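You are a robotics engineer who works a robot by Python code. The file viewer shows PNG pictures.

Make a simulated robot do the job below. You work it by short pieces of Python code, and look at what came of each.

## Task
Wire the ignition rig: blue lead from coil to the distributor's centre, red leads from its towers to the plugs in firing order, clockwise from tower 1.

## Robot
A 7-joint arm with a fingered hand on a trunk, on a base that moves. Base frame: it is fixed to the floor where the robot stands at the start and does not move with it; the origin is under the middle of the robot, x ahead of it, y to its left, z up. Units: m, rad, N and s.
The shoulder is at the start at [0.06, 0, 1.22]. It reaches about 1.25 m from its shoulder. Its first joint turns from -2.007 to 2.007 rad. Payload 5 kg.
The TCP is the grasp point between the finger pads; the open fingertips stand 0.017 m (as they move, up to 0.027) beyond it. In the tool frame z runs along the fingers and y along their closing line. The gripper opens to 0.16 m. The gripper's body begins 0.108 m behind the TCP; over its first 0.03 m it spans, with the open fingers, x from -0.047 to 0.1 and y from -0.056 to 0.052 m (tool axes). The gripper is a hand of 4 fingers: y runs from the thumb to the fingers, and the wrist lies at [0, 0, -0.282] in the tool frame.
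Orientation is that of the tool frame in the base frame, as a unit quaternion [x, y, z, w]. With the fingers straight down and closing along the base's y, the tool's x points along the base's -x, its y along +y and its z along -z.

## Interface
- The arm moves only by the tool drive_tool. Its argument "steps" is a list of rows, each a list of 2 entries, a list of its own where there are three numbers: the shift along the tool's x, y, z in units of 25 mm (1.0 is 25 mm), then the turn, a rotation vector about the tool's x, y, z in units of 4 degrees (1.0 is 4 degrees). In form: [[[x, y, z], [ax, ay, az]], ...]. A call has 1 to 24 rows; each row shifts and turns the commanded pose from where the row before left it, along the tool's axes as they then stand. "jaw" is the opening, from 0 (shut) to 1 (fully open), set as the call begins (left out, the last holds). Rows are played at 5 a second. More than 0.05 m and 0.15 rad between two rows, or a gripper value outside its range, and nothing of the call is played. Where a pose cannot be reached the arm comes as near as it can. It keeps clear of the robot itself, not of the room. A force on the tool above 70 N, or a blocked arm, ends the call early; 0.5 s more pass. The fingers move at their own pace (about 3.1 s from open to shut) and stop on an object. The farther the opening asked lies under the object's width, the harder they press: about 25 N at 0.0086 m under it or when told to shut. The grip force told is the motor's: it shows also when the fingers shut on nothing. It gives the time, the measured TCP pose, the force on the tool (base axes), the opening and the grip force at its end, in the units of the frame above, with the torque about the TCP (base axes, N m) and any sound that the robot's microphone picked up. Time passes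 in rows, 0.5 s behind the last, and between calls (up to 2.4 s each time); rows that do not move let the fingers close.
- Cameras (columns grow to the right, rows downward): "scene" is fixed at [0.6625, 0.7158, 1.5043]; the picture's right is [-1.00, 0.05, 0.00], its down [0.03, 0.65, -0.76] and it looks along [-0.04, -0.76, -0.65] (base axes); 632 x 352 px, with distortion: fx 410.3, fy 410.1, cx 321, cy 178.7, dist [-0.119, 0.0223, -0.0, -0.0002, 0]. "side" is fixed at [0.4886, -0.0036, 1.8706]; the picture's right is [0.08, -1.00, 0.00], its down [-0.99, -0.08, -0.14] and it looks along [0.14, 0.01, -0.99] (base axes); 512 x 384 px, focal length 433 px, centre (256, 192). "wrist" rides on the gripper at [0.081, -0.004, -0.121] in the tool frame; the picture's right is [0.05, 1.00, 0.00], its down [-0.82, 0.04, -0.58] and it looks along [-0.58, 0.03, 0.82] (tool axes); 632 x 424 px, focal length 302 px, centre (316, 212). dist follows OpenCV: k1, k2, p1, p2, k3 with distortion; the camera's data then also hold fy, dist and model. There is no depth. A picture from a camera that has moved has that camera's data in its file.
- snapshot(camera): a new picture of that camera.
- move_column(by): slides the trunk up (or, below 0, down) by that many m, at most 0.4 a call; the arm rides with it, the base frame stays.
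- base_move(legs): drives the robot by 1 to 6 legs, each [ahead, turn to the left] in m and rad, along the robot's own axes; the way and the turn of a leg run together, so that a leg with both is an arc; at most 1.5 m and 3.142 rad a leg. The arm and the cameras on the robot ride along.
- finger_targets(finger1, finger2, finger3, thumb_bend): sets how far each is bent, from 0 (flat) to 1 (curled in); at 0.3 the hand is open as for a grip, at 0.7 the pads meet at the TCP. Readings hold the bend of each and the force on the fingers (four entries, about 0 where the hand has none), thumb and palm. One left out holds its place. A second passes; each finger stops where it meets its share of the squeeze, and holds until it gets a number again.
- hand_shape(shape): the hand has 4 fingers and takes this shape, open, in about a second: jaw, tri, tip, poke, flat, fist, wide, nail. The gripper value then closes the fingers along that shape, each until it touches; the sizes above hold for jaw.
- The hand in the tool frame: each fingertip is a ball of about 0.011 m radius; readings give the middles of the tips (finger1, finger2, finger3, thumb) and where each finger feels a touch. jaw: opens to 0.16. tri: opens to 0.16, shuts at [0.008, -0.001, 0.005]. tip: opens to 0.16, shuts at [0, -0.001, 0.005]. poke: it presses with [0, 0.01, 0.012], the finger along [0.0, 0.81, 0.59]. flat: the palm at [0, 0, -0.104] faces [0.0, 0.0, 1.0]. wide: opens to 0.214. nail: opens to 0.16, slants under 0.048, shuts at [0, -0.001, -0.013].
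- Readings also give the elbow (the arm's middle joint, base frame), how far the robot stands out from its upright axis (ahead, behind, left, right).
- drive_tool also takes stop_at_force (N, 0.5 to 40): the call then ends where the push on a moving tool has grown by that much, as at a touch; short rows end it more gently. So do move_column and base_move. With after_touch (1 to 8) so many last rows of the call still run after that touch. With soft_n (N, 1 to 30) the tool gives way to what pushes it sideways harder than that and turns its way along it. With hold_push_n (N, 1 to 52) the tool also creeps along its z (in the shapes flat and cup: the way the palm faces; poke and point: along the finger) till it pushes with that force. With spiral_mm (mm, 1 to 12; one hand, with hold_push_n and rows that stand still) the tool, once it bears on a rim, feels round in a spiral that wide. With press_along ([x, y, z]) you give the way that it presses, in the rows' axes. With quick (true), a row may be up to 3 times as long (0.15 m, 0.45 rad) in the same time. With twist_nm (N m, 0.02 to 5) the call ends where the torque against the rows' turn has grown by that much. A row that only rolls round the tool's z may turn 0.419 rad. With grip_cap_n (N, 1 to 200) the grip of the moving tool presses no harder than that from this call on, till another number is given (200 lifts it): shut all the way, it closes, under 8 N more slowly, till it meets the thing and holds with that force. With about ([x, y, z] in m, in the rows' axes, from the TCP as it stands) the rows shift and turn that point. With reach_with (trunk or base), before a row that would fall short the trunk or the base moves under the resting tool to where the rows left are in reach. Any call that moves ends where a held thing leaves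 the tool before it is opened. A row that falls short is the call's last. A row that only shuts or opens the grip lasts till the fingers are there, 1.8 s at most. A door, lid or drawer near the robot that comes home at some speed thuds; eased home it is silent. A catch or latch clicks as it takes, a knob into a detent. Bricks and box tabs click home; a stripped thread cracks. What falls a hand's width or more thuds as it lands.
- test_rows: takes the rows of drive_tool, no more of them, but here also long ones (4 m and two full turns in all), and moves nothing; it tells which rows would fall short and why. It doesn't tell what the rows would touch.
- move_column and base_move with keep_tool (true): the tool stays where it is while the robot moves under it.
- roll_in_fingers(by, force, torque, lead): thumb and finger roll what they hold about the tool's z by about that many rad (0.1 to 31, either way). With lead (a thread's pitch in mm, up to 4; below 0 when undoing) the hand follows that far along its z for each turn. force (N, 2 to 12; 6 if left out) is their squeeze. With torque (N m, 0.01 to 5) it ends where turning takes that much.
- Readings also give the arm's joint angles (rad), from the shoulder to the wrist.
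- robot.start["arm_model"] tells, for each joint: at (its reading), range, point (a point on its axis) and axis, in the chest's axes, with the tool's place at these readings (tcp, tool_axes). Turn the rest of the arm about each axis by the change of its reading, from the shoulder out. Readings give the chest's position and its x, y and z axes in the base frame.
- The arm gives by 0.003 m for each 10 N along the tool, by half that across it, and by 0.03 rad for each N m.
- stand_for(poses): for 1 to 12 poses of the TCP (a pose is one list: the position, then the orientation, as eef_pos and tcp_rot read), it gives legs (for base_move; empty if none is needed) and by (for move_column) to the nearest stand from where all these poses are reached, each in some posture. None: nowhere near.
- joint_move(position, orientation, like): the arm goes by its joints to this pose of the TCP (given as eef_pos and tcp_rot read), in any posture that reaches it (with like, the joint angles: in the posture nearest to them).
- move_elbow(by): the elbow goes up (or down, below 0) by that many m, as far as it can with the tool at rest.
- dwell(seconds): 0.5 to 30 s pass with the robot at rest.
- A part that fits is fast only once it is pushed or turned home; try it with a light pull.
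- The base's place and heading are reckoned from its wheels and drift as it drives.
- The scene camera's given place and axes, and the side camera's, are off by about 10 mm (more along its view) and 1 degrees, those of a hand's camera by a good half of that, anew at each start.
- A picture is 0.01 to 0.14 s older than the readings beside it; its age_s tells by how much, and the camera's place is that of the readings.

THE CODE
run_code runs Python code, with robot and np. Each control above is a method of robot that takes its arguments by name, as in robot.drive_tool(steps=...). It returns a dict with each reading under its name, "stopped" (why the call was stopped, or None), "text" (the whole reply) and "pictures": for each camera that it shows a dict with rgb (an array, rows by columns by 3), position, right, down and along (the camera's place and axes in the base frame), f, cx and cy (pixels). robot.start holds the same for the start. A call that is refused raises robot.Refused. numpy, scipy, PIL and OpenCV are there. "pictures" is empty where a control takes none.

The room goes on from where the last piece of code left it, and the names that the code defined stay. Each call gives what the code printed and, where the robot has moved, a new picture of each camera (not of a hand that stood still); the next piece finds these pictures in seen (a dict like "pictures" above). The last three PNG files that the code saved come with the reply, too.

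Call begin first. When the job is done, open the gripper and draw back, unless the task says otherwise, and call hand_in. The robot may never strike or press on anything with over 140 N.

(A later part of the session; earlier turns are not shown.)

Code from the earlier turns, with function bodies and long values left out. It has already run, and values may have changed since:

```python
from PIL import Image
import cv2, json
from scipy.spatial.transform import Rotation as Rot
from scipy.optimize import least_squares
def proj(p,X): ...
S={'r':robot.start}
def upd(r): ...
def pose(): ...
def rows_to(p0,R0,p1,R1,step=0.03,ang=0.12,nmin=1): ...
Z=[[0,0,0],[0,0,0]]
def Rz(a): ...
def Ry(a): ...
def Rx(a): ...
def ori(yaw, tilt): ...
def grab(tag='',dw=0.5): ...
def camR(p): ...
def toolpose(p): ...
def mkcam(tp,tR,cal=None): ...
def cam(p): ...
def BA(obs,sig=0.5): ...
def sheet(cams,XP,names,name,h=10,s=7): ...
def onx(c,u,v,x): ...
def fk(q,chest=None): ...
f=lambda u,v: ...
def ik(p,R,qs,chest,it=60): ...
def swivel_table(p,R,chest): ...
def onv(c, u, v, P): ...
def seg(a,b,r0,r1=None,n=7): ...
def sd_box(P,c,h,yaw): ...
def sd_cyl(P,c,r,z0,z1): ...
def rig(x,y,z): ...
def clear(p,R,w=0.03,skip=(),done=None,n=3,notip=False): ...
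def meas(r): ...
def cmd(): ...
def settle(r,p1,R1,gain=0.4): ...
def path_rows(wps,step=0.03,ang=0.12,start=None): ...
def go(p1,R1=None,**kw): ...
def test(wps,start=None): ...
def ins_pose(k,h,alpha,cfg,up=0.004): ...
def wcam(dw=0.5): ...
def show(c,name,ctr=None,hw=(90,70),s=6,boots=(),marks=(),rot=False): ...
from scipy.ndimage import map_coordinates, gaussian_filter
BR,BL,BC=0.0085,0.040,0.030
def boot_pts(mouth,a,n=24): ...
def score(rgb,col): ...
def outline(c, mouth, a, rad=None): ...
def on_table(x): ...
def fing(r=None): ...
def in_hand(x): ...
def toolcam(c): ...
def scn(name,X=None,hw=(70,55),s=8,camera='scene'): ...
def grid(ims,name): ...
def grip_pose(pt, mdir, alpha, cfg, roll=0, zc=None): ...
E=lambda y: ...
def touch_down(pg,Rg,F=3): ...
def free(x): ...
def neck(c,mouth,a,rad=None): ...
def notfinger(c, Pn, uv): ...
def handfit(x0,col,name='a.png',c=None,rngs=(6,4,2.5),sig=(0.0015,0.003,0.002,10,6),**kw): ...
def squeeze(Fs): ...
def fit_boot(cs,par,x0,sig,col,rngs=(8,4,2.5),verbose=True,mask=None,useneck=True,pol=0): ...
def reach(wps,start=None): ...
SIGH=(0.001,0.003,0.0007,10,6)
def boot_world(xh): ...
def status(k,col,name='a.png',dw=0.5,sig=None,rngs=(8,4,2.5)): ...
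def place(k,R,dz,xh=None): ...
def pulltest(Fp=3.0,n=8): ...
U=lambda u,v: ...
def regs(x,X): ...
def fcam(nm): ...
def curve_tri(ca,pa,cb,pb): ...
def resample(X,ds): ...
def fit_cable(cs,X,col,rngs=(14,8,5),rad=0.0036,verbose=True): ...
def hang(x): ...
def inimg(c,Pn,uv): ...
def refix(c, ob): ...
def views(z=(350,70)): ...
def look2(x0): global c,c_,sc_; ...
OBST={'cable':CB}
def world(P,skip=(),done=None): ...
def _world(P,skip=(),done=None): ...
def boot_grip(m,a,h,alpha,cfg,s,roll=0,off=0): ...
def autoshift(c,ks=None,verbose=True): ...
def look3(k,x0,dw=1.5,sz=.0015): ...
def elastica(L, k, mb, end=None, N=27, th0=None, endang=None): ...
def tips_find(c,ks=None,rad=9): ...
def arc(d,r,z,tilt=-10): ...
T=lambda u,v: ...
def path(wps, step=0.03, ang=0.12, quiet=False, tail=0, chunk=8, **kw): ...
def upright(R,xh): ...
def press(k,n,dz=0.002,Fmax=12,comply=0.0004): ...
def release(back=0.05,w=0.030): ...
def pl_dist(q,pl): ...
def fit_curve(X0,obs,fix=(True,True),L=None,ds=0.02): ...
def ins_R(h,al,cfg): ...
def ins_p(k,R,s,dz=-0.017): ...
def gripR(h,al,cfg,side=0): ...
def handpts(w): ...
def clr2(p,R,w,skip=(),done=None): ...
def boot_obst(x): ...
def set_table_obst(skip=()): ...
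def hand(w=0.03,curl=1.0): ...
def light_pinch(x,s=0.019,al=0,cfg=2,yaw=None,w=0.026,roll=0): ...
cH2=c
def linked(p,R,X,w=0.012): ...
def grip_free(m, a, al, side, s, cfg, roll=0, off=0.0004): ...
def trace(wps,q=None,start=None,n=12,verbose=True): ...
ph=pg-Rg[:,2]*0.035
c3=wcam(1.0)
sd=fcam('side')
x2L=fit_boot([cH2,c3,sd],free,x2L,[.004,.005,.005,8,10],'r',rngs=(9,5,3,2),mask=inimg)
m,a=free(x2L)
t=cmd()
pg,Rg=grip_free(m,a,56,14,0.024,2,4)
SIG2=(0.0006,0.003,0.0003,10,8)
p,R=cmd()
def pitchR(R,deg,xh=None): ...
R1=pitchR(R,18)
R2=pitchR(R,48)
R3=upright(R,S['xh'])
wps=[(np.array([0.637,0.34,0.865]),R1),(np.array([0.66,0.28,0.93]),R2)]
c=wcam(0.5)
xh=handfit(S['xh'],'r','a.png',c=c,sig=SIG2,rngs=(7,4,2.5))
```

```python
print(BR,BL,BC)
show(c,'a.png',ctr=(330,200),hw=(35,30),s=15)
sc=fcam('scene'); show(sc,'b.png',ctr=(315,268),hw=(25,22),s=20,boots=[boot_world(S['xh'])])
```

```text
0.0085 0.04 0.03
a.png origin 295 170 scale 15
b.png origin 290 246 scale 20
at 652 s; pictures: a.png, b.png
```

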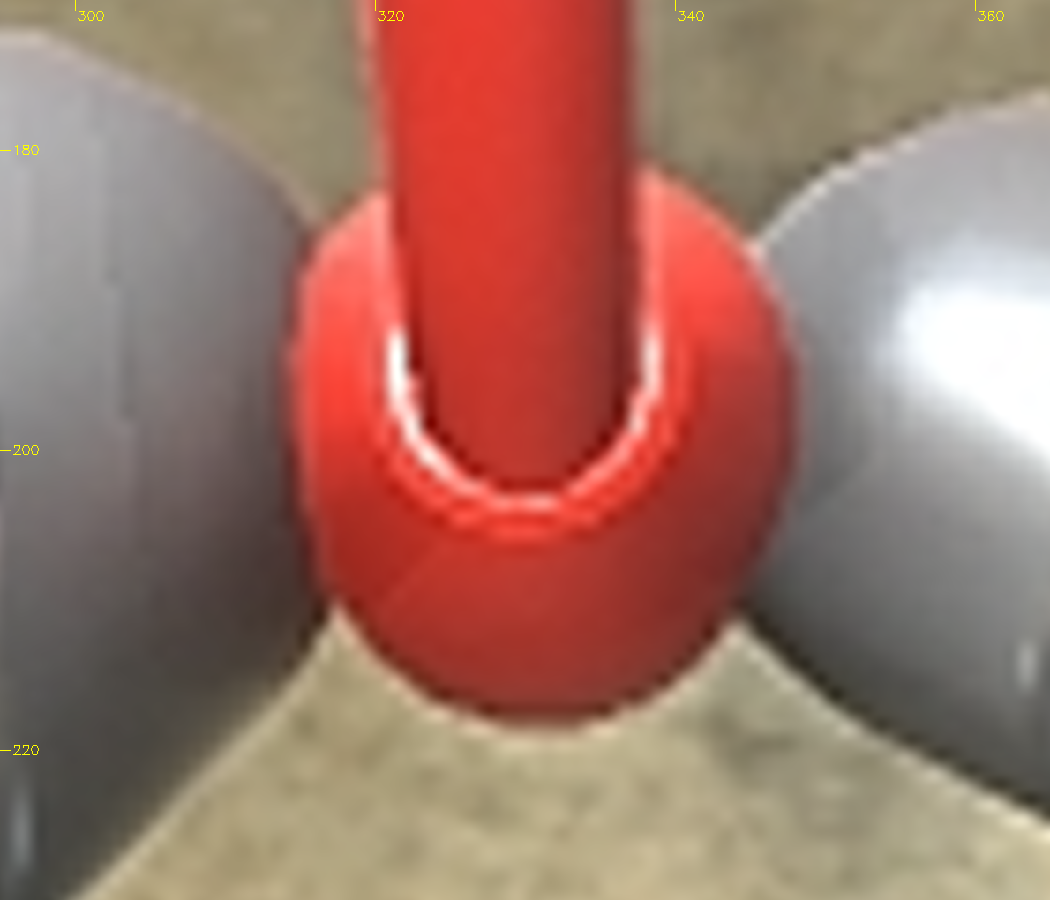

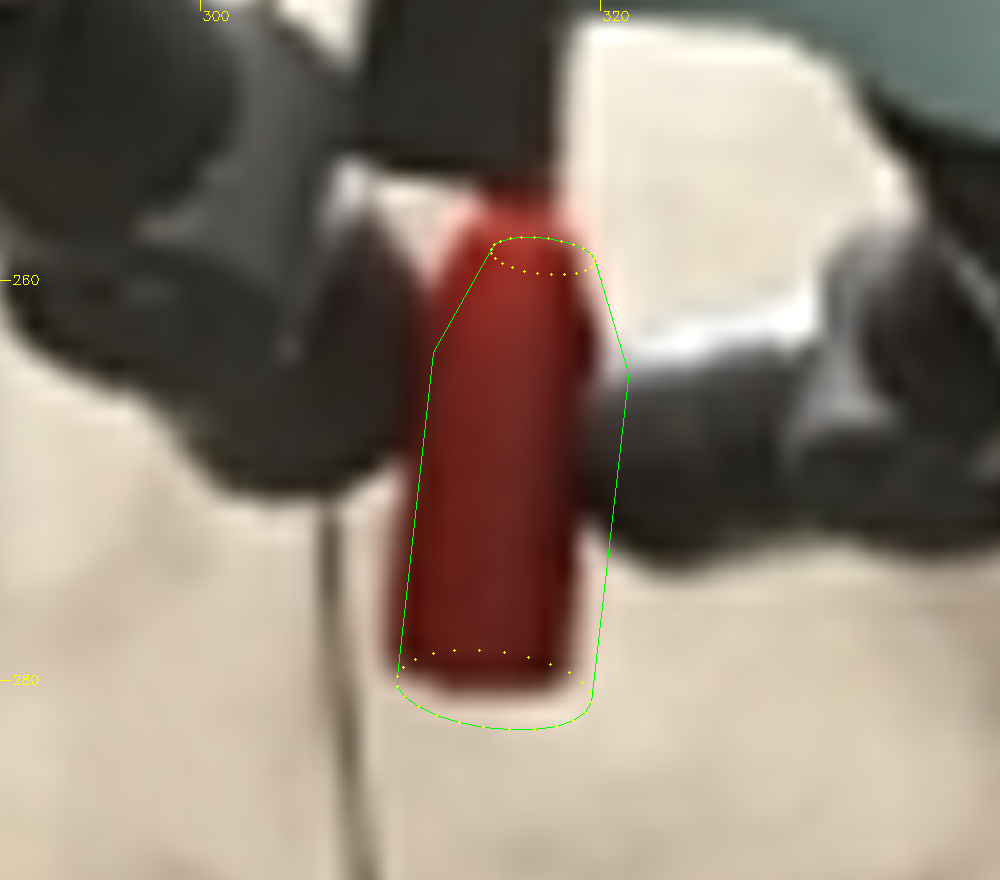

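```python
def ring_pts(m,a,rad,s,n=36):
    e1=np.cross(a,[0.1,1,0.2]);e1/=np.linalg.norm(e1);e2=np.cross(a,e1); t=np.linspace(0,2*np.pi,n,endpoint=False)
    return m-a*s+rad*(np.outer(np.cos(t),e1)+np.outer(np.sin(t),e2))
def find_neck(t,m,a,rng=9):
    G=gaussian_filter(np.log(t['rgb'].astype(float).sum(2)+40),0.5)
    rs=[proj(t,ring_pts(m,a,r_,BL)) for r_ in (0.0032,0.00395,0.0047)]
    d=np.arange(-rng,rng+.01,0.25); DU,DV=np.meshgrid(d,d); D=np.stack([DU.ravel(),DV.ravel()],1)
    I=[map_coordinates(G,[q[None,:,1]+D[:,1,None]-.5,q[None,:,0]+D[:,0,None]-.5],order=1) for q in rs]
    best=None
    for resp in (I[1]-np.maximum(I[0],I[2]),np.minimum(I[0],I[2])-I[1]):
        resp=np.sign(resp)*np.sqrt(np.abs(resp)); cs=np.cumsum(np.c_[resp,resp],1); sc_=((cs[:,18:54]-cs[:,:36])/18).max(1); j=sc_.argmax()
        if best is None or sc_[j]>best[0]: best=(sc_[j],D[j])
    return proj(t,m-a*BL).ravel()+best[1],best[0]
def hull_fit(c,x0=None,sig=(0.0008,0.003,0.0003,15,12),name='a.png',rngs=(5,3,2),col='r',nk=None,verbose=True):
    t=toolcam(c); x0=np.array(S['xh'] if x0 is None else x0,float); x=x0.copy(); sig=np.array(sig); x0[0]=0.0004
    tp=S['r']['fingertips']; x0[1]=(tp[1][1]+tp[3][1])/2+0.001
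    if nk is None: nk,q=find_neck(t,*in_hand(x))
    else: q=9
    sc_=gaussian_filter(score(t['rgb'],col),0.6)
    def allp(x):
        m,a=in_hand(x); return np.concatenate([ring_pts(m,a,BR,s_,48) for s_ in (0,0.01,0.02,BC)])
    x=least_squares(lambda x:np.r_[(x-x0)/sig,(proj(t,in_hand(x)[0]-in_hand(x)[1]*BL).ravel()-nk)/0.4],x,x_scale=sig).x
    for rng in rngs:
        P=allp(x); uv=proj(t,P); idx=cv2.convexHull(uv.astype(np.float32),returnPoints=False).ravel(); H=uv[idx]
        tg=np.roll(H,-1,0)-np.roll(H,1,0); n=np.c_[tg[:,1],-tg[:,0]]; n/=np.linalg.norm(n,axis=1)[:,None]; n*=np.sign(((H-H.mean(0))*n).sum(1))[:,None]
        tt=np.arange(-rng-1,rng+1.01,0.25); Q=H[:,None]+tt[None,:,None]*n[:,None]
        prof=map_coordinates(sc_,[Q[...,1]-.5,Q[...,0]-.5],order=1); g=prof[:,:-8]-prof[:,8:]; j=g.argmax(1)
        ok=(g.max(1)>0.2)&(j>0)&(j<g.shape[1]-1)&notfinger(t,P[idx],H); E_=H+tt[4:-4][j][:,None]*n
        def res(x):
            m,a=in_hand(x)
            return np.r_[(x-x0)/sig,(proj(t,m-a*BL).ravel()-nk)/0.3,((proj(t,allp(x)[idx])-E_)*n).sum(1)[ok]/0.8]
        s=least_squares(res,x,loss='soft_l1',x_scale=sig); x=s.x
    S['xh']=x
    if verbose: print('hull',x,'neck',nk.round(1),'q',round(float(q),2),'n',int(ok.sum()),'med',np.median(np.abs(s.fun[7:])*.8).round(2) if ok.any() else None)
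    if name: show(t,name,ctr=(330,200),hw=(50,42),s=10,boots=[in_hand(x)],marks=[in_hand(x)[0]-in_hand(x)[1]*BL])
    return x
xh=hull_fit(c,[0.0004,0.001,0.024,50,5])
```

```text
hull [ 0.0007  0.0015  0.024  50.5978  4.6889] neck [330.  194.8] q 0.52 n 23 med 0.23
a.png origin 280 158 scale 10
at 652 s; pictures: a.png
```

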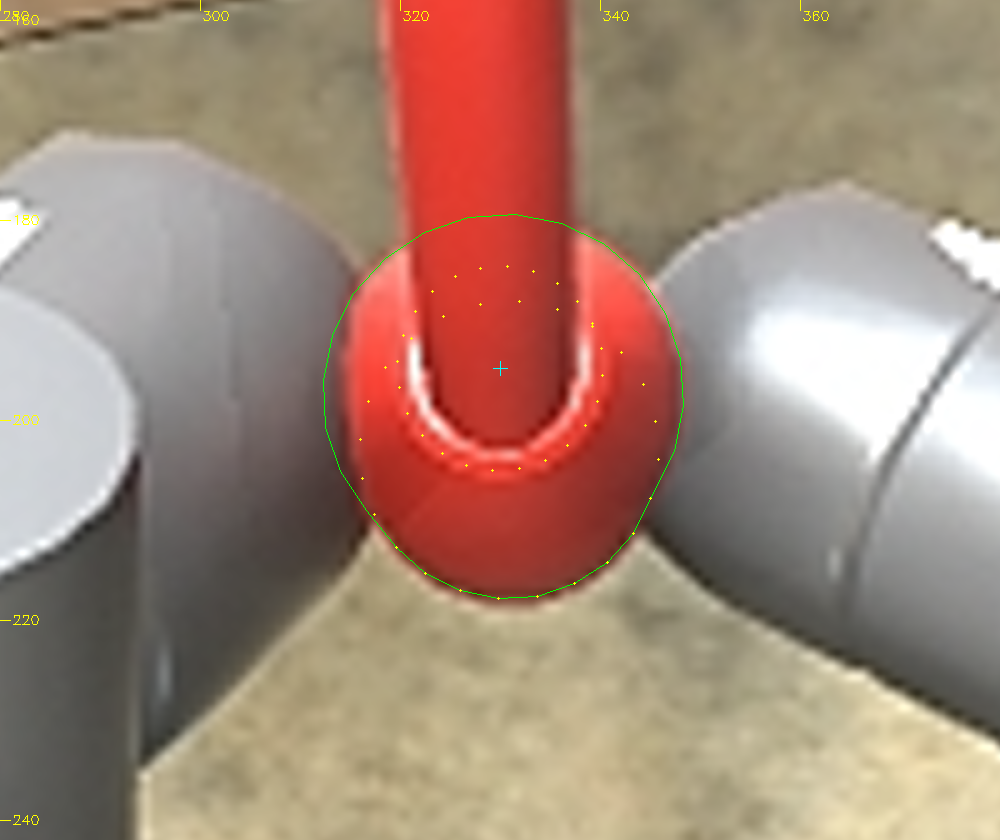

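```python
for k in list(OBST):
    if k.startswith('b_'): del OBST[k]
def blue_tilt(p,R,w=0.014):
    s,nm=handpts(w); Pw=p+s[:,:3]@R.T; X=OBST['blue']; hgt=np.clip((X[:,2]-0.965)/0.11,0,1)
    shape=hgt**2*(3-hgt)/2
    for d in np.arange(0.12,-0.001,-0.004):
        Y=X+np.outer(shape*d,[1,0,-0.35*d/0.1]); D=np.linalg.norm(Pw[:,None]-Y[None],axis=2)-s[:,3,None]-0.0036
        if D.min()<0: return round((d+0.004)*1000),str(nm[D.min(1).argmin()])[:4]
    return 0,''
for side in (-5,5):
    print('side',side)
    for al in (50,56,62,68,74):
        row=[]
        for h in (-55,-48,-41,-34):
            R=gripR(h,al,2,side); p=ins_p('TL',R,0.024)
            hd_,sf=clr2(p,R,0.016,('TL',),{'coil','C'})
            row.append('%d: %.0f %s-%s / %s %s'%(h,hd_[0],hd_[1][:4],hd_[2],blue_tilt(p,R),blue_tilt(p+[0,0,.022],R)))
        print('  ',al,' | '.join(row))
```

```text
side -5
   50 -55: 1 thum-coil / (124, 'thum') (124, 'thum') | -48: -6 thum-coil / (124, 'thum') (124, 'thum') | -41: -10 thum-coil / (124, 'thum') (124, 'thum') | -34: -14 thum-coil / (124, 'thum') (124, 'thum')
   56 -55: 9 thum-coil / (124, 'thum') (124, 'thum') | -48: 2 thum-coil / (124, 'thum') (124, 'thum') | -41: -3 thum-coil / (124, 'thum') (124, 'thum') | -34: -9 thum-coil / (124, 'thum') (124, 'thum')
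   62 -55: 10 ftip-C / (124, 'thum') (124, 'thum') | -48: 8 ftip-C / (124, 'thum') (124, 'thum') | -41: 3 thum-coil / (124, 'thum') (124, 'thum') | -34: -3 thum-coil / (124, 'thum') (124, 'thum')
   68 -55: 11 ftip-C / (120, 'thum') (112, 'thum') | -48: 9 ftip-C / (124, 'thum') (124, 'thum') | -41: 6 ftip-C / (124, 'thum') (124, 'thum') | -34: 4 thum-coil / (124, 'thum') (124, 'thum')
   74 -55: 12 ftip-C / (72, 'palm') (84, 'thum') | -48: 9 ftip-C / (76, 'thum') (88, 'thum') | -41: 7 ftip-C / (88, 'thum') (124, 'thum') | -34: 4 ftip-C / (124, 'thum') (124, 'thum')
side 5
   50 -55: 4 thum-coil / (124, 'thum') (124, 'thum') | -48: -0 thum-coil / (124, 'thum') (124, 'thum') | -41: -4 thum-coil / (124, 'thum') (124, 'thum') | -34: -6 thum-coil / (124, 'thum') (116, 'thum')
   56 -55: 10 ftip-C / (124, 'thum') (116, 'thum') | -48: 6 thum-coil / (124, 'thum') (124, 'thum') | -41: 3 thum-coil / (124, 'thum') (116, 'thum') | -34: -2 thum-coil / (124, 'thum') (100, 'thum')
   62 -55: 10 ftip-C / (60, 'thum') (72, 'thum') | -48: 8 ftip-C / (48, 'thum') (80, 'thum') | -41: 6 ftip-C / (32, 'palm') (96, 'thum') | -34: 3 thum-coil / (124, 'thum') (88, 'thum')
   68 -55: 11 ftip-C / (44, 'palm') (56, 'thum') | -48: 9 ftip-C / (44, 'palm') (48, 'thum') | -41: 7 ftip-C / (40, 'palm') (40, 'thum') | -34: 4 ftip-C / (36, 'palm') (28, 'thum')
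   74 -55: 12 ftip-C / (56, 'palm') (48, 'thum') | -48: 9 ftip-C / (52, 'palm') (40, 'thum') | -41: 7 ftip-C / (48, 'palm') (36, 'thum') | -34: 4 ftip-C / (44, 'palm') (28, 'palm')
at 652 s; pictures: none, as the robot has not moved
```

```python
def R_for(h,xh=None):
    xh=S['xh'] if xh is None else xh
    return upright(ins_R(h,xh[3],S['cfg']),xh)
p,R=cmd()
Ra=pitchR(R_for(-75),0); Rb=R_for(-55)
Ra=Rot.concatenate([Rot.from_matrix(Ra),Rot.from_matrix(Rz(25)@R)]).mean().as_matrix()
wps=[(np.array([0.70,0.20,0.955]),Ra),(np.array([0.74,0.13,0.96]),Rb),(place('P1',Rb,0.02),Rb)]
for w_ in wps+[(place('P1',Rb,-0.006),Rb)]: print(clr2(w_[0],w_[1],0.012,('P1',)))
if reach(wps): r=path(wps,step=0.012,ang=0.06)
fing(); c=wcam(0.8); xh=hull_fit(c)
Image.fromarray(c['rgb']).resize((1264,848),Image.BICUBIC).save('b.png')
scn('c.png',hw=(90,70),s=6)
```

```text
((99, '', ''), (99, '', ''))
((87.0, 'ttip', 'coilb'), (91.7, 'thumb', 'blue'))
((50.1, 'ttip', 'T1'), (59.9, 'thumb', 'blue'))
((36.9, 'ttip', 'cap'), (60.5, 'thumb', 'blue'))
pos [0.7737, 0.0837, 0.9494] q [0.827, -0.448, 0.318, 0.122] F [-0.2, 1.1, -0.6] T [0.0, 0.0, -0.02] open 0.0105 ff 24.5 stop None t 657.6
  err mm [-1.1 -0.2  0.9] deg [-0.1  -0.16 -0.19] q [-0.162, 0.686, 0.321, 2.162, -1.541, 0.853, -1.934] elbow [0.5203, 0.0708, 1.5838]
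  tips [-0.0002, 0.0158, 0.0061] [0.0, -0.0167, 0.0046] ff [0.0, 23.7, 0.1, 0.1, 23.9, 0.0] touch [None, [-0.0002, 0.009, 0.0059], None, [0.0012, -0.0084, 0.0047]] mF None open 0.0105 grip 24.5
hull [ 0.0006  0.0008  0.024  47.0089  0.0046] neck [331.5 192.6] q 0.51 n 17 med 0.26
a.png origin 280 158 scale 10
at 660 s; pictures: scene, wrist, side, a.png, b.png, c.png
```

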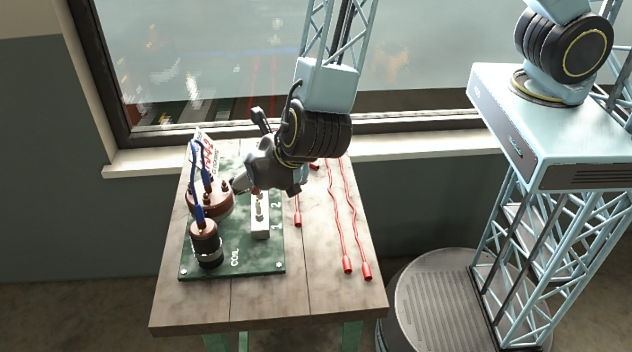

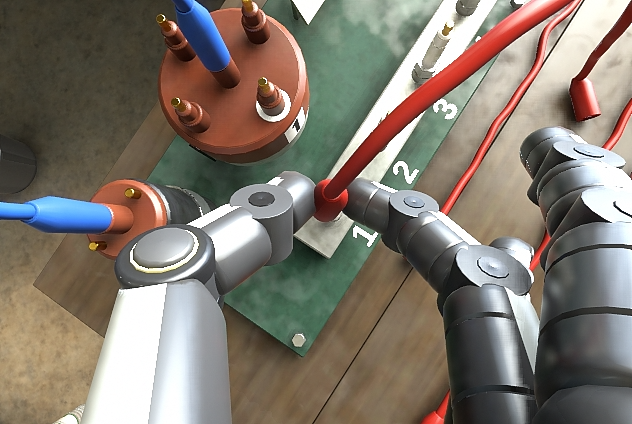

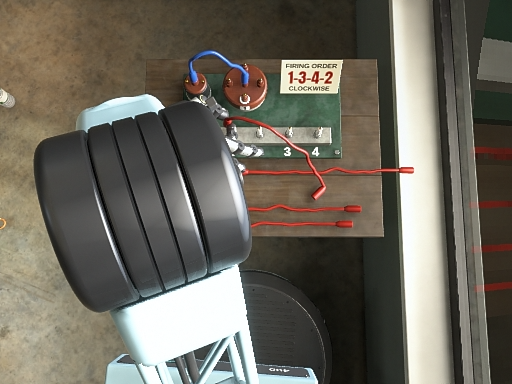

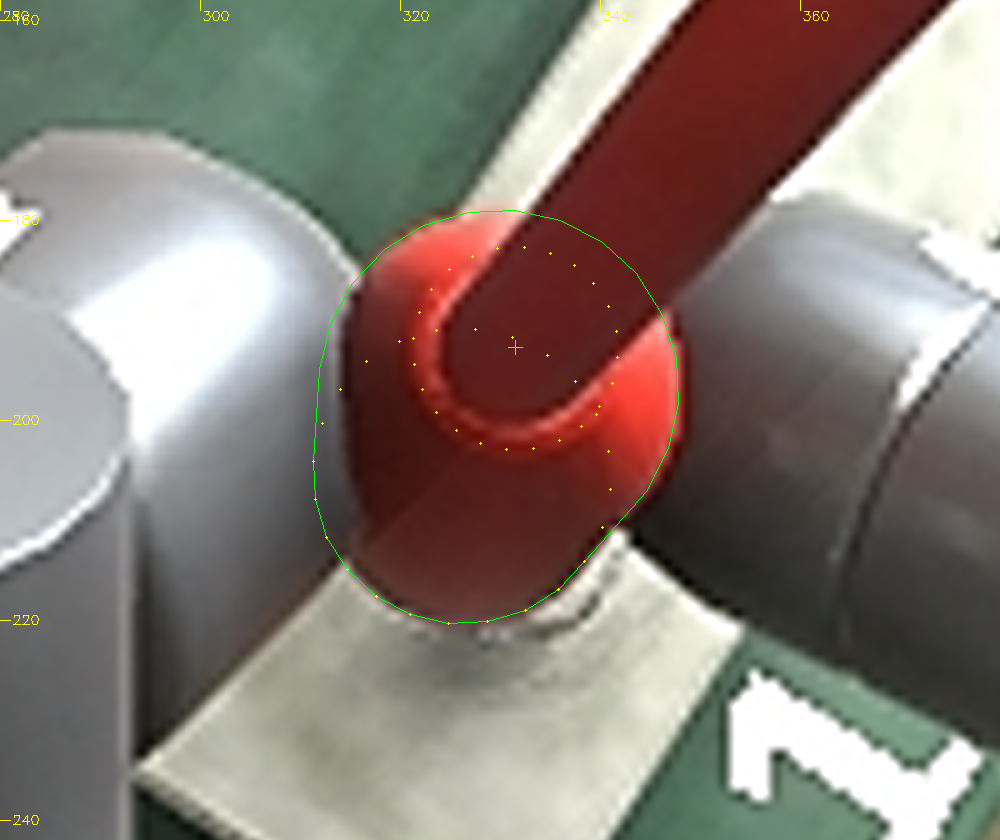

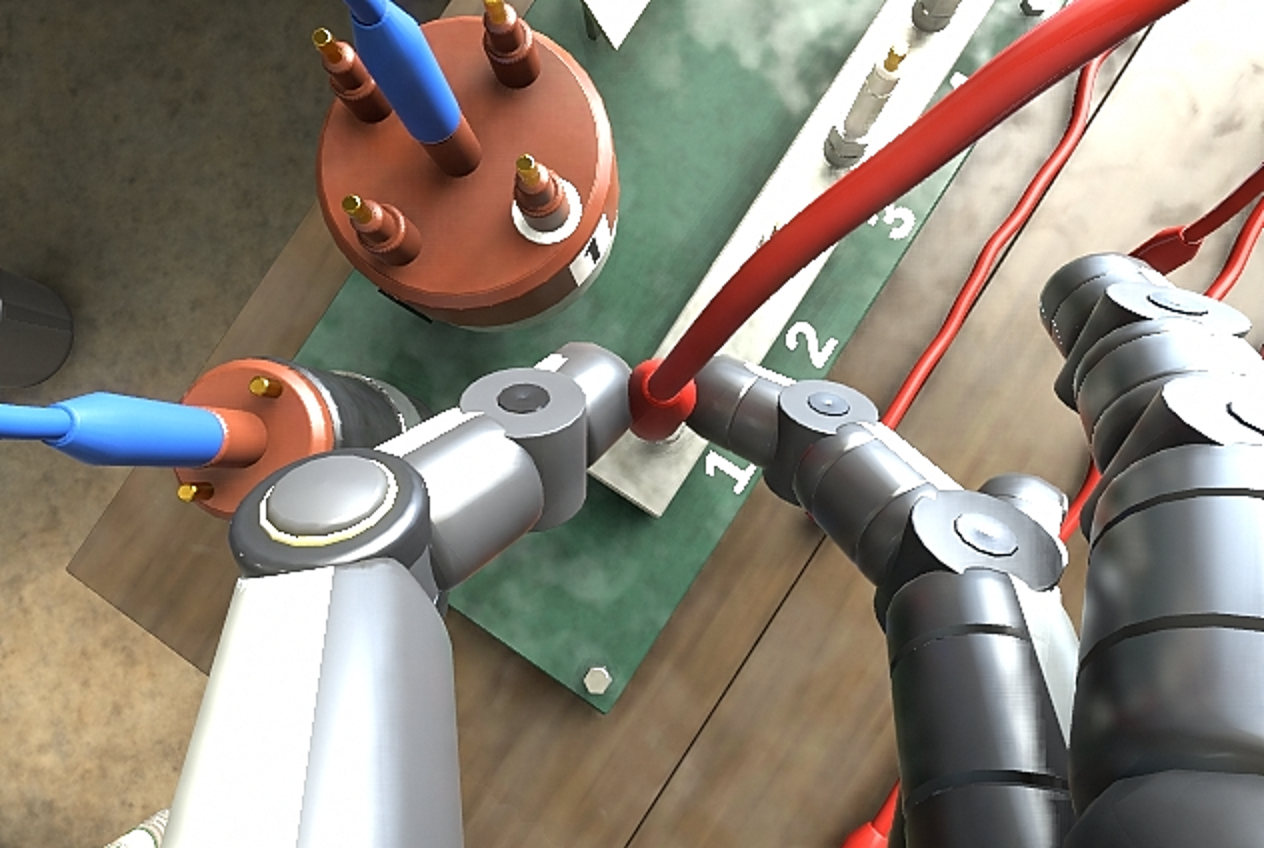

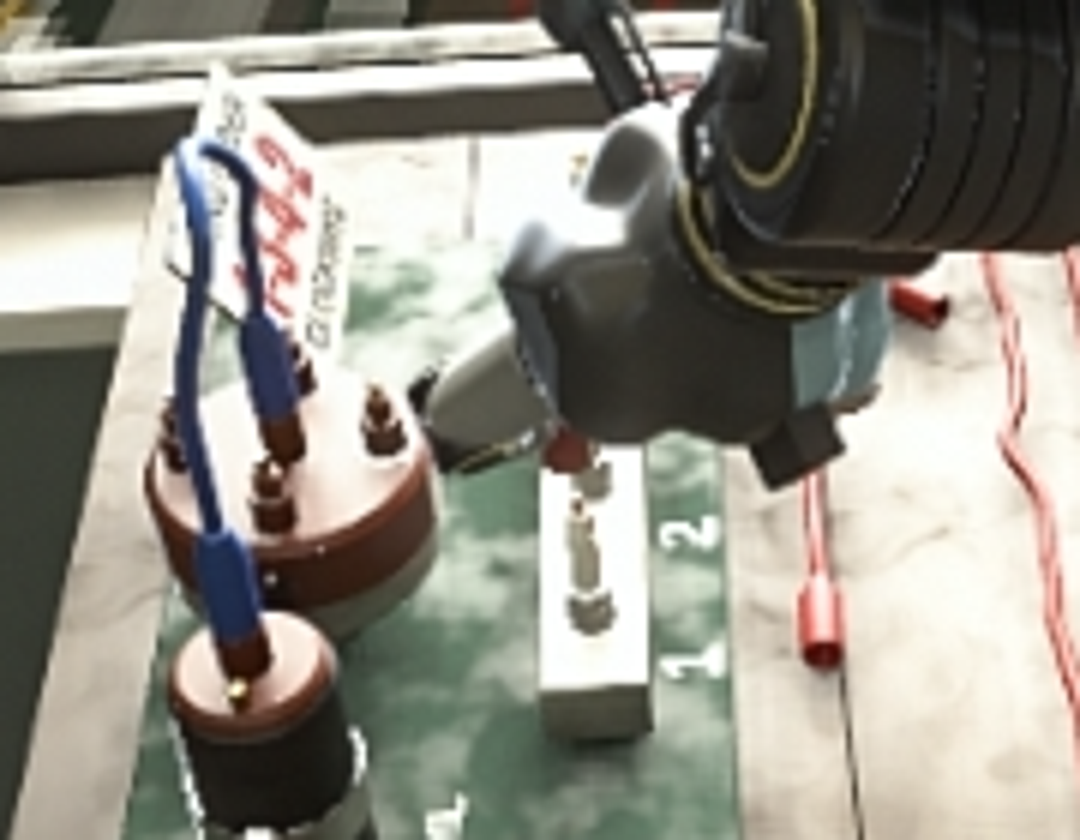

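```python
c=wcam(2.0); xh=hull_fit(c,name=None)
print(tips_find(c,['T1','TL','P3']))
R=R_for(-55)
go(place('P1',R,0.004),R,step=0.004,quiet=True,tail=1)
c=wcam(0.5); xh=hull_fit(c,name=None); R=R_for(-55)
go(place('P1',R,0.003),R,step=0.004,quiet=True,tail=1)
r=go(place('P1',R,-0.005),R,step=0.001,stop_at_force=3,tail=3); print(r.get('mean force'))
def lever(k,h,steps,dz=-0.005,Fmax=10):
    for al,side in steps:
        xt=S['xh'].copy(); xt[3]=al; xt[4]=side; R=R_for(h,xt); p=place(k,R,dz,xt)
        r=go(p,R,step=0.002,ang=0.03,tail=3,quiet=True); S['cmd']=(p,R)
        c=wcam(0); x=hull_fit(c,name=None,verbose=False) if S['cfg']==2 else handfit(S['xh'],'r',None,c=c,sig=SIGH,verbose=False)
        F=np.array(r.get('mean force') or r['contact_force']); print('hand',al,side,'boot',x,'F',F,'open',r['opening'])
        if np.linalg.norm(F)>Fmax or r['stopped']: break
    return c
if not r['stopped']:
    c=lever('P1',-55,[(52,3),(57,6),(62,9)])
    hull_fit(c)
```

```text
hull [ 0.0007  0.001   0.0241 39.4649 -3.5771] neck [334.3 188. ] q 0.64 n 24 med 0.11
{'T1': array([ 1.8087, -2.4327]), 'TL': array([ 0.4459, -2.2447]), 'P3': array([-1.5992,  3.6115])}
hull [ 0.0007  0.0011  0.0241 36.0566 -4.5444] neck [335.3 186.2] q 0.62 n 14 med 0.27
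pos [0.7741, 0.0852, 0.9232] q [0.799, -0.394, 0.385, 0.24] F [0.3, -0.6, -0.3] T [0.04, -0.02, 0.04] open 0.011 ff 24.8 stop None t 670.3
  err mm [-0.4  0.5  0.8] deg [0.05 0.1  0.16] q [-0.309, 0.85, 0.26, 2.07, -1.522, 1.134, -1.95] elbow [0.5615, 0.1359, 1.5198]
[0.39, 0.09, -0.03]
hand 52 3 boot [ 0.0009  0.0012  0.0241 40.381  -0.3688] F [-1.12 -6.95  1.08] open 0.0106
hand 57 6 boot [ 0.0008  0.0014  0.0241 43.9253 -0.0144] F [-1.51 -8.93  1.26] open 0.0105
hand 62 9 boot [ 0.001   0.0014  0.0242 46.9994  1.1789] F [-2.53 -8.79  1.03] open 0.0104
hull [ 0.001   0.0014  0.0242 46.9747  0.996 ] neck [332.3 191.8] q 0.5 n 22 med 0.18
a.png origin 280 158 scale 10
at 677 s; pictures: scene, wrist, side, a.png
```

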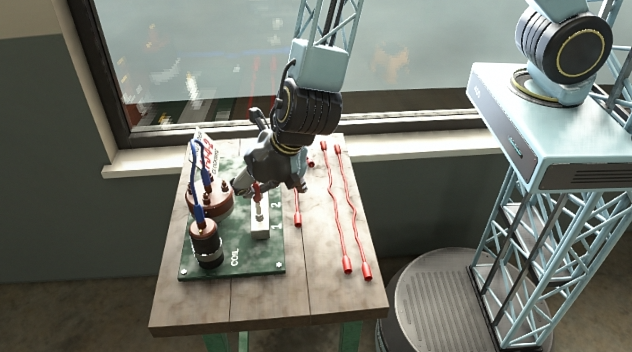

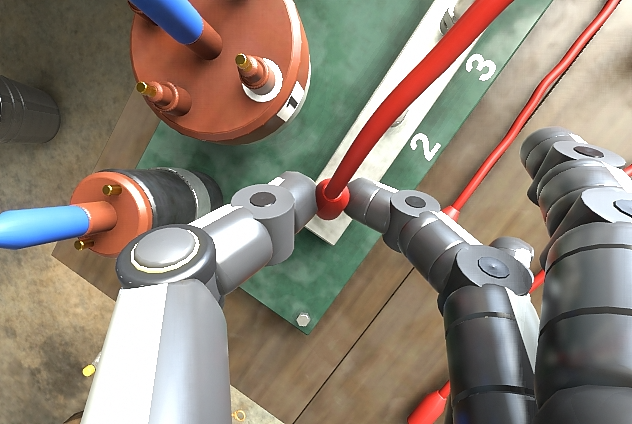

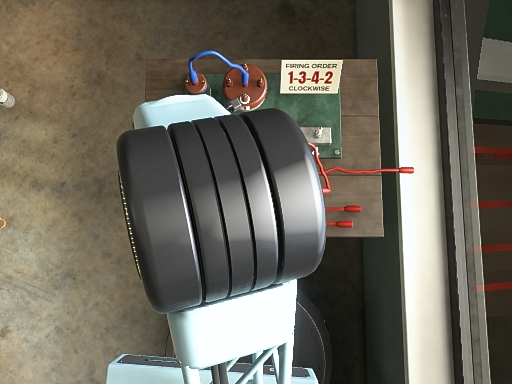

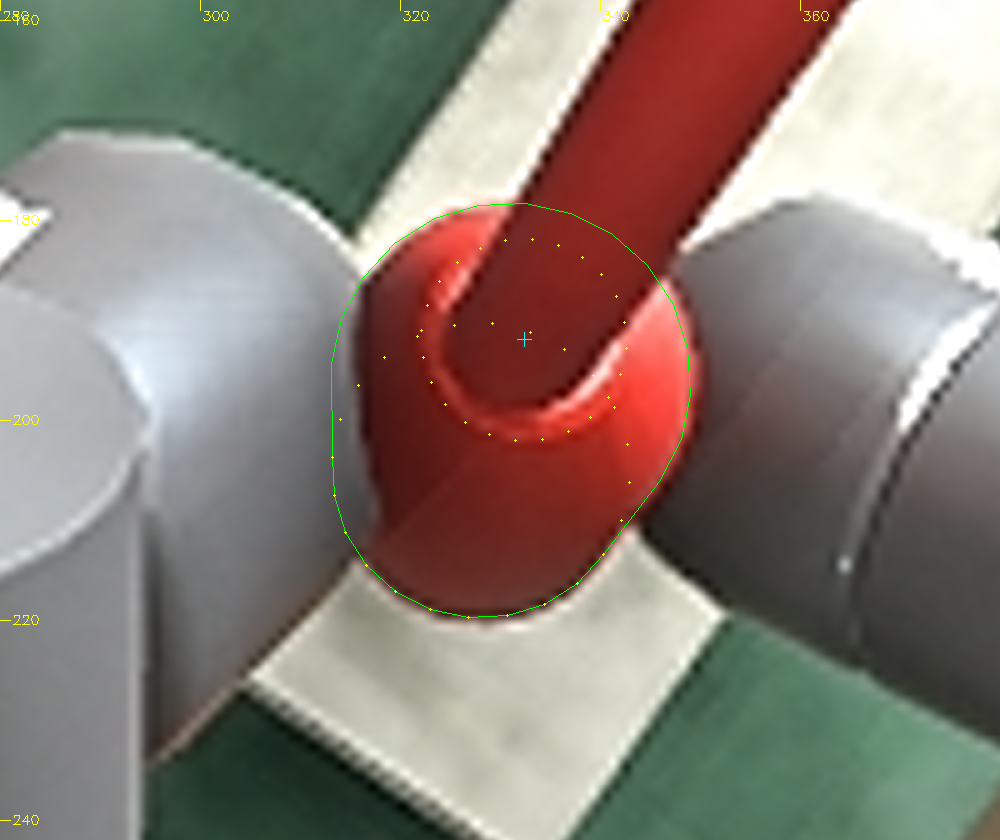

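```python
r=upd(robot.dwell(seconds=0.5)); print(r['clock'],r['mean force'],r['ft_torque'],r['finger forces'],r['touch']); c=wcam(0); hull_fit(c,name=None)
c=lever('P1',-55,[(64,4),(67,2)])
for i in range(3):
    r=upd(robot.dwell(seconds=1.0)); print(r['clock'],r['mean force'],r['ft_torque'],cmd()[1].T@np.array(r['ft_torque'])); c=wcam(0); hull_fit(c,name=None)
hull_fit(c)
```

```text
677.6 [-2.11, -9.49, 1.09] [-0.2, 0.06, -0.03] [0.0, 27.4, 0.1, 0.0, 20.5, 0.0] [None, [-0.0005, 0.0089, 0.0066], None, [0.0002, -0.0076, 0.0045]]
hull [ 0.001   0.0015  0.0242 47.0629  1.0148] neck [332.4 192. ] q 0.46 n 22 med 0.22
hand 64 4 boot [ 0.001   0.0015  0.0242 50.0863  0.3878] F [ 0.31 -7.96  1.21] open 0.0103
hand 67 2 boot [ 0.0011  0.0014  0.0243 53.2913 -0.057 ] F [ 1.94 -7.82  1.47] open 0.0103
681.4 [1.7, -7.55, 1.28] [-0.17, -0.06, 0.02] [-0.0343  0.1729 -0.0429]
hull [ 0.0012  0.0014  0.0245 53.3448 -0.0467] neck [332.8 195.4] q 0.44 n 22 med 0.4
682.4 [1.86, -7.63, 1.37] [-0.17, -0.02, 0.02] [-0.0648  0.1499 -0.0549]
hull [ 0.0012  0.0014  0.0246 53.3579 -0.0983] neck [332.8 195.5] q 0.43 n 21 med 0.29
683.4 [1.76, -7.8, 1.49] [-0.2, -0.06, 0.05] [-0.0381  0.1964 -0.078 ]
hull [ 0.0013  0.0014  0.0247 53.2413 -0.0191] neck [332.8 195.3] q 0.43 n 21 med 0.26
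hull [ 0.0012  0.0014  0.0248 53.2789 -0.1099] neck [332.8 195.4] q 0.43 n 22 med 0.38
a.png origin 280 158 scale 10
at 683 s; pictures: scene, wrist, side, a.png
```

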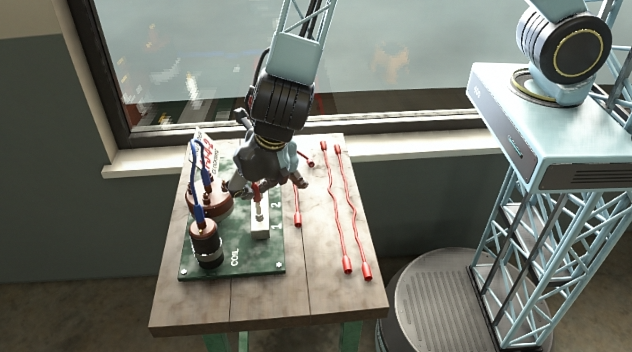

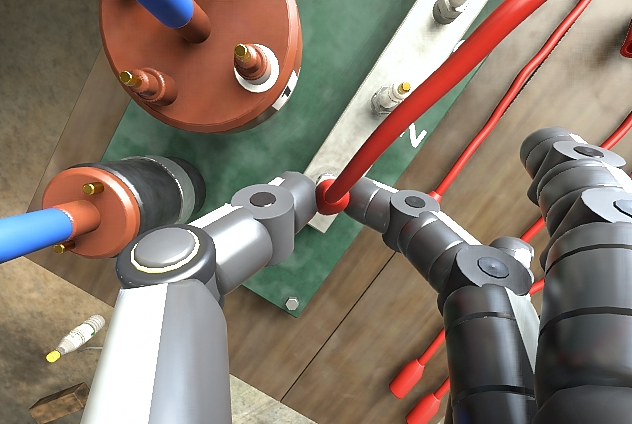

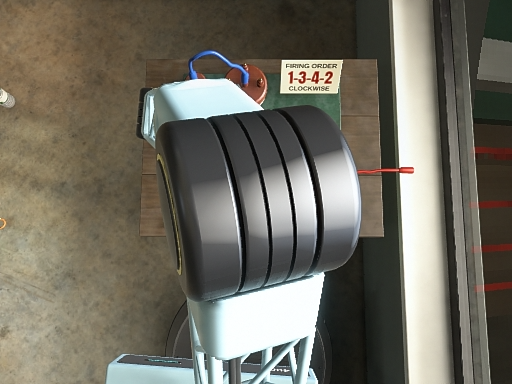

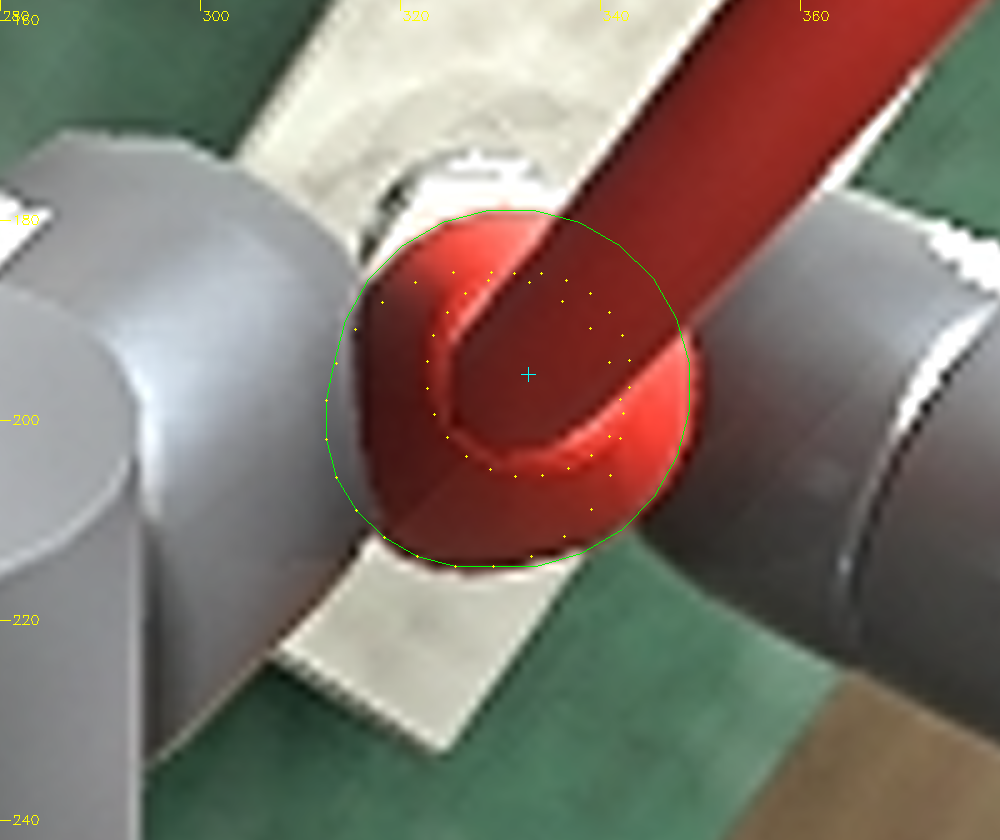

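```python
def blue_parts(p,R,w=0.012):
    s,nm=handpts(w); Pw=p+s[:,:3]@R.T; X=OBST['blue']; D=np.linalg.norm(Pw[:,None]-X[None],axis=2)-s[:,3,None]-0.0036
    d=D[nm=='thumb'].min(0); leg=X[:,1]>0.14; j=np.where(leg)[0][d[leg].argmin()]
    return 'th %.0f@%.0f'%(d[j]*1000,(X[j,2]-0.969)*1000)
for side in (-4,0):
    print('side',side)
    for al in (62,68,74,80):
        row=[]
        for h in (-55,-48,-41,-34,-28):
            R=gripR(h,al,2,side); p=ins_p('TL',R,0.024)
            hd_,sf=clr2(p,R,0.016,('TL',),{'coil','C'})
            row.append('%d: %.0f %s-%s / %s %s'%(h,hd_[0],hd_[1][:4],hd_[2],blue_parts(p,R),blue_parts(p+[0,0,.022],R)))
        print('  ',al,' | '.join(row))
```

```text
side -4
   62 -55: 10 ftip-C / th -9@63 th -4@78 | -48: 8 ftip-C / th -15@63 th -11@81 | -41: 4 thum-coil / th -13@63 th -18@85 | -34: -2 thum-coil / th -8@48 th -16@78 | -28: -6 thum-coil / th -6@28 th -10@81
   68 -55: 11 ftip-C / th 1@67 th 4@88 | -48: 9 ftip-C / th -5@67 th -4@88 | -41: 6 ftip-C / th -9@71 th -11@88 | -34: 4 ftip-C / th -9@71 th -17@91 | -28: -1 thum-coil / th -6@74 th -16@91
   74 -55: 12 ftip-C / th 12@71 th 11@95 | -48: 9 ftip-C / th 6@71 th 5@95 | -41: 7 ftip-C / th 1@74 th -2@95 | -34: 4 ftip-C / th -2@74 th -8@95 | -28: 2 ftip-C / th -4@78 th -12@95
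   80 -55: 12 ftip-C / th 23@74 th 19@98 | -48: 9 ftip-C / th 17@74 th 14@98 | -41: 7 ftip-C / th 12@74 th 8@98 | -34: 4 ftip-C / th 8@78 th 3@98 | -28: 1 ftip-C / th 4@78 th -2@98
side 0
   62 -55: 10 ftip-C / th -10@67 th -8@85 | -48: 8 ftip-C / th -12@67 th -16@88 | -41: 5 ftip-C / th -8@71 th -18@88 | -34: 0 thum-coil / th -4@44 th -12@85 | -28: -4 thum-coil / th -3@24 th -7@78
   68 -55: 11 ftip-C / th -0@71 th -2@95 | -48: 9 ftip-C / th -4@74 th -8@95 | -41: 6 ftip-C / th -6@74 th -14@95 | -34: 4 ftip-C / th -4@78 th -15@95 | -28: 1 thum-coil / th -1@78 th -11@95
   74 -55: 12 ftip-C / th 10@74 th 6@98 | -48: 9 ftip-C / th 6@78 th 0@98 | -41: 7 ftip-C / th 3@78 th -5@98 | -34: 4 ftip-C / th 1@81 th -9@98 | -28: 2 ftip-C / th 1@81 th -11@98
   80 -55: 12 ftip-C / th 21@91 th 16@98 | -48: 9 ftip-C / th 16@91 th 11@98 | -41: 7 ftip-C / th 12@88 th 6@98 | -34: 4 ftip-C / th 9@88 th 2@98 | -28: 1 ftip-C / th 7@88 th -1@98
at 683 s; pictures: none, as the robot has not moved
```

```python
c=lever('P1',-55,[(72,-1),(77,-2),(82,-2),(86,-2)],Fmax=11)
x=S['xh'].copy(); c=lever('P1',-55,[(x[3]+2,x[4])])
hull_fit(c)
Image.fromarray(c['rgb']).resize((1264,848),Image.BICUBIC).save('b.png')
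```

```text
hand 72 -1 boot [ 0.0016  0.0023  0.0249 58.7209  2.9064] F [ 2.14 -6.8  -0.15] open 0.0101
hand 77 -2 boot [ 0.001   0.0022  0.025  65.8736 -1.6167] F [-0.9  -4.2   0.31] open 0.0098
hand 82 -2 boot [ 0.0009  0.0024  0.0251 70.6679 -1.1979] F [ 0.41 -3.14  0.87] open 0.0099
hand 86 -2 boot [ 0.0007  0.0025  0.0252 74.971  -1.1507] F [-0.33 -2.68  1.24] open 0.0099
hand 76.97098734499046 -1.150747226463234 boot [ 0.0012  0.0025  0.0252 70.6323 -2.1841] F [-1.04 -0.74 -0.03] open 0.0102
hull [ 0.0013  0.0025  0.0253 70.5752 -2.4372] neck [336.1 205.8] q 0.25 n 18 med 0.23
a.png origin 280 158 scale 10
at 692 s; pictures: scene, wrist, side, a.png, b.png
```

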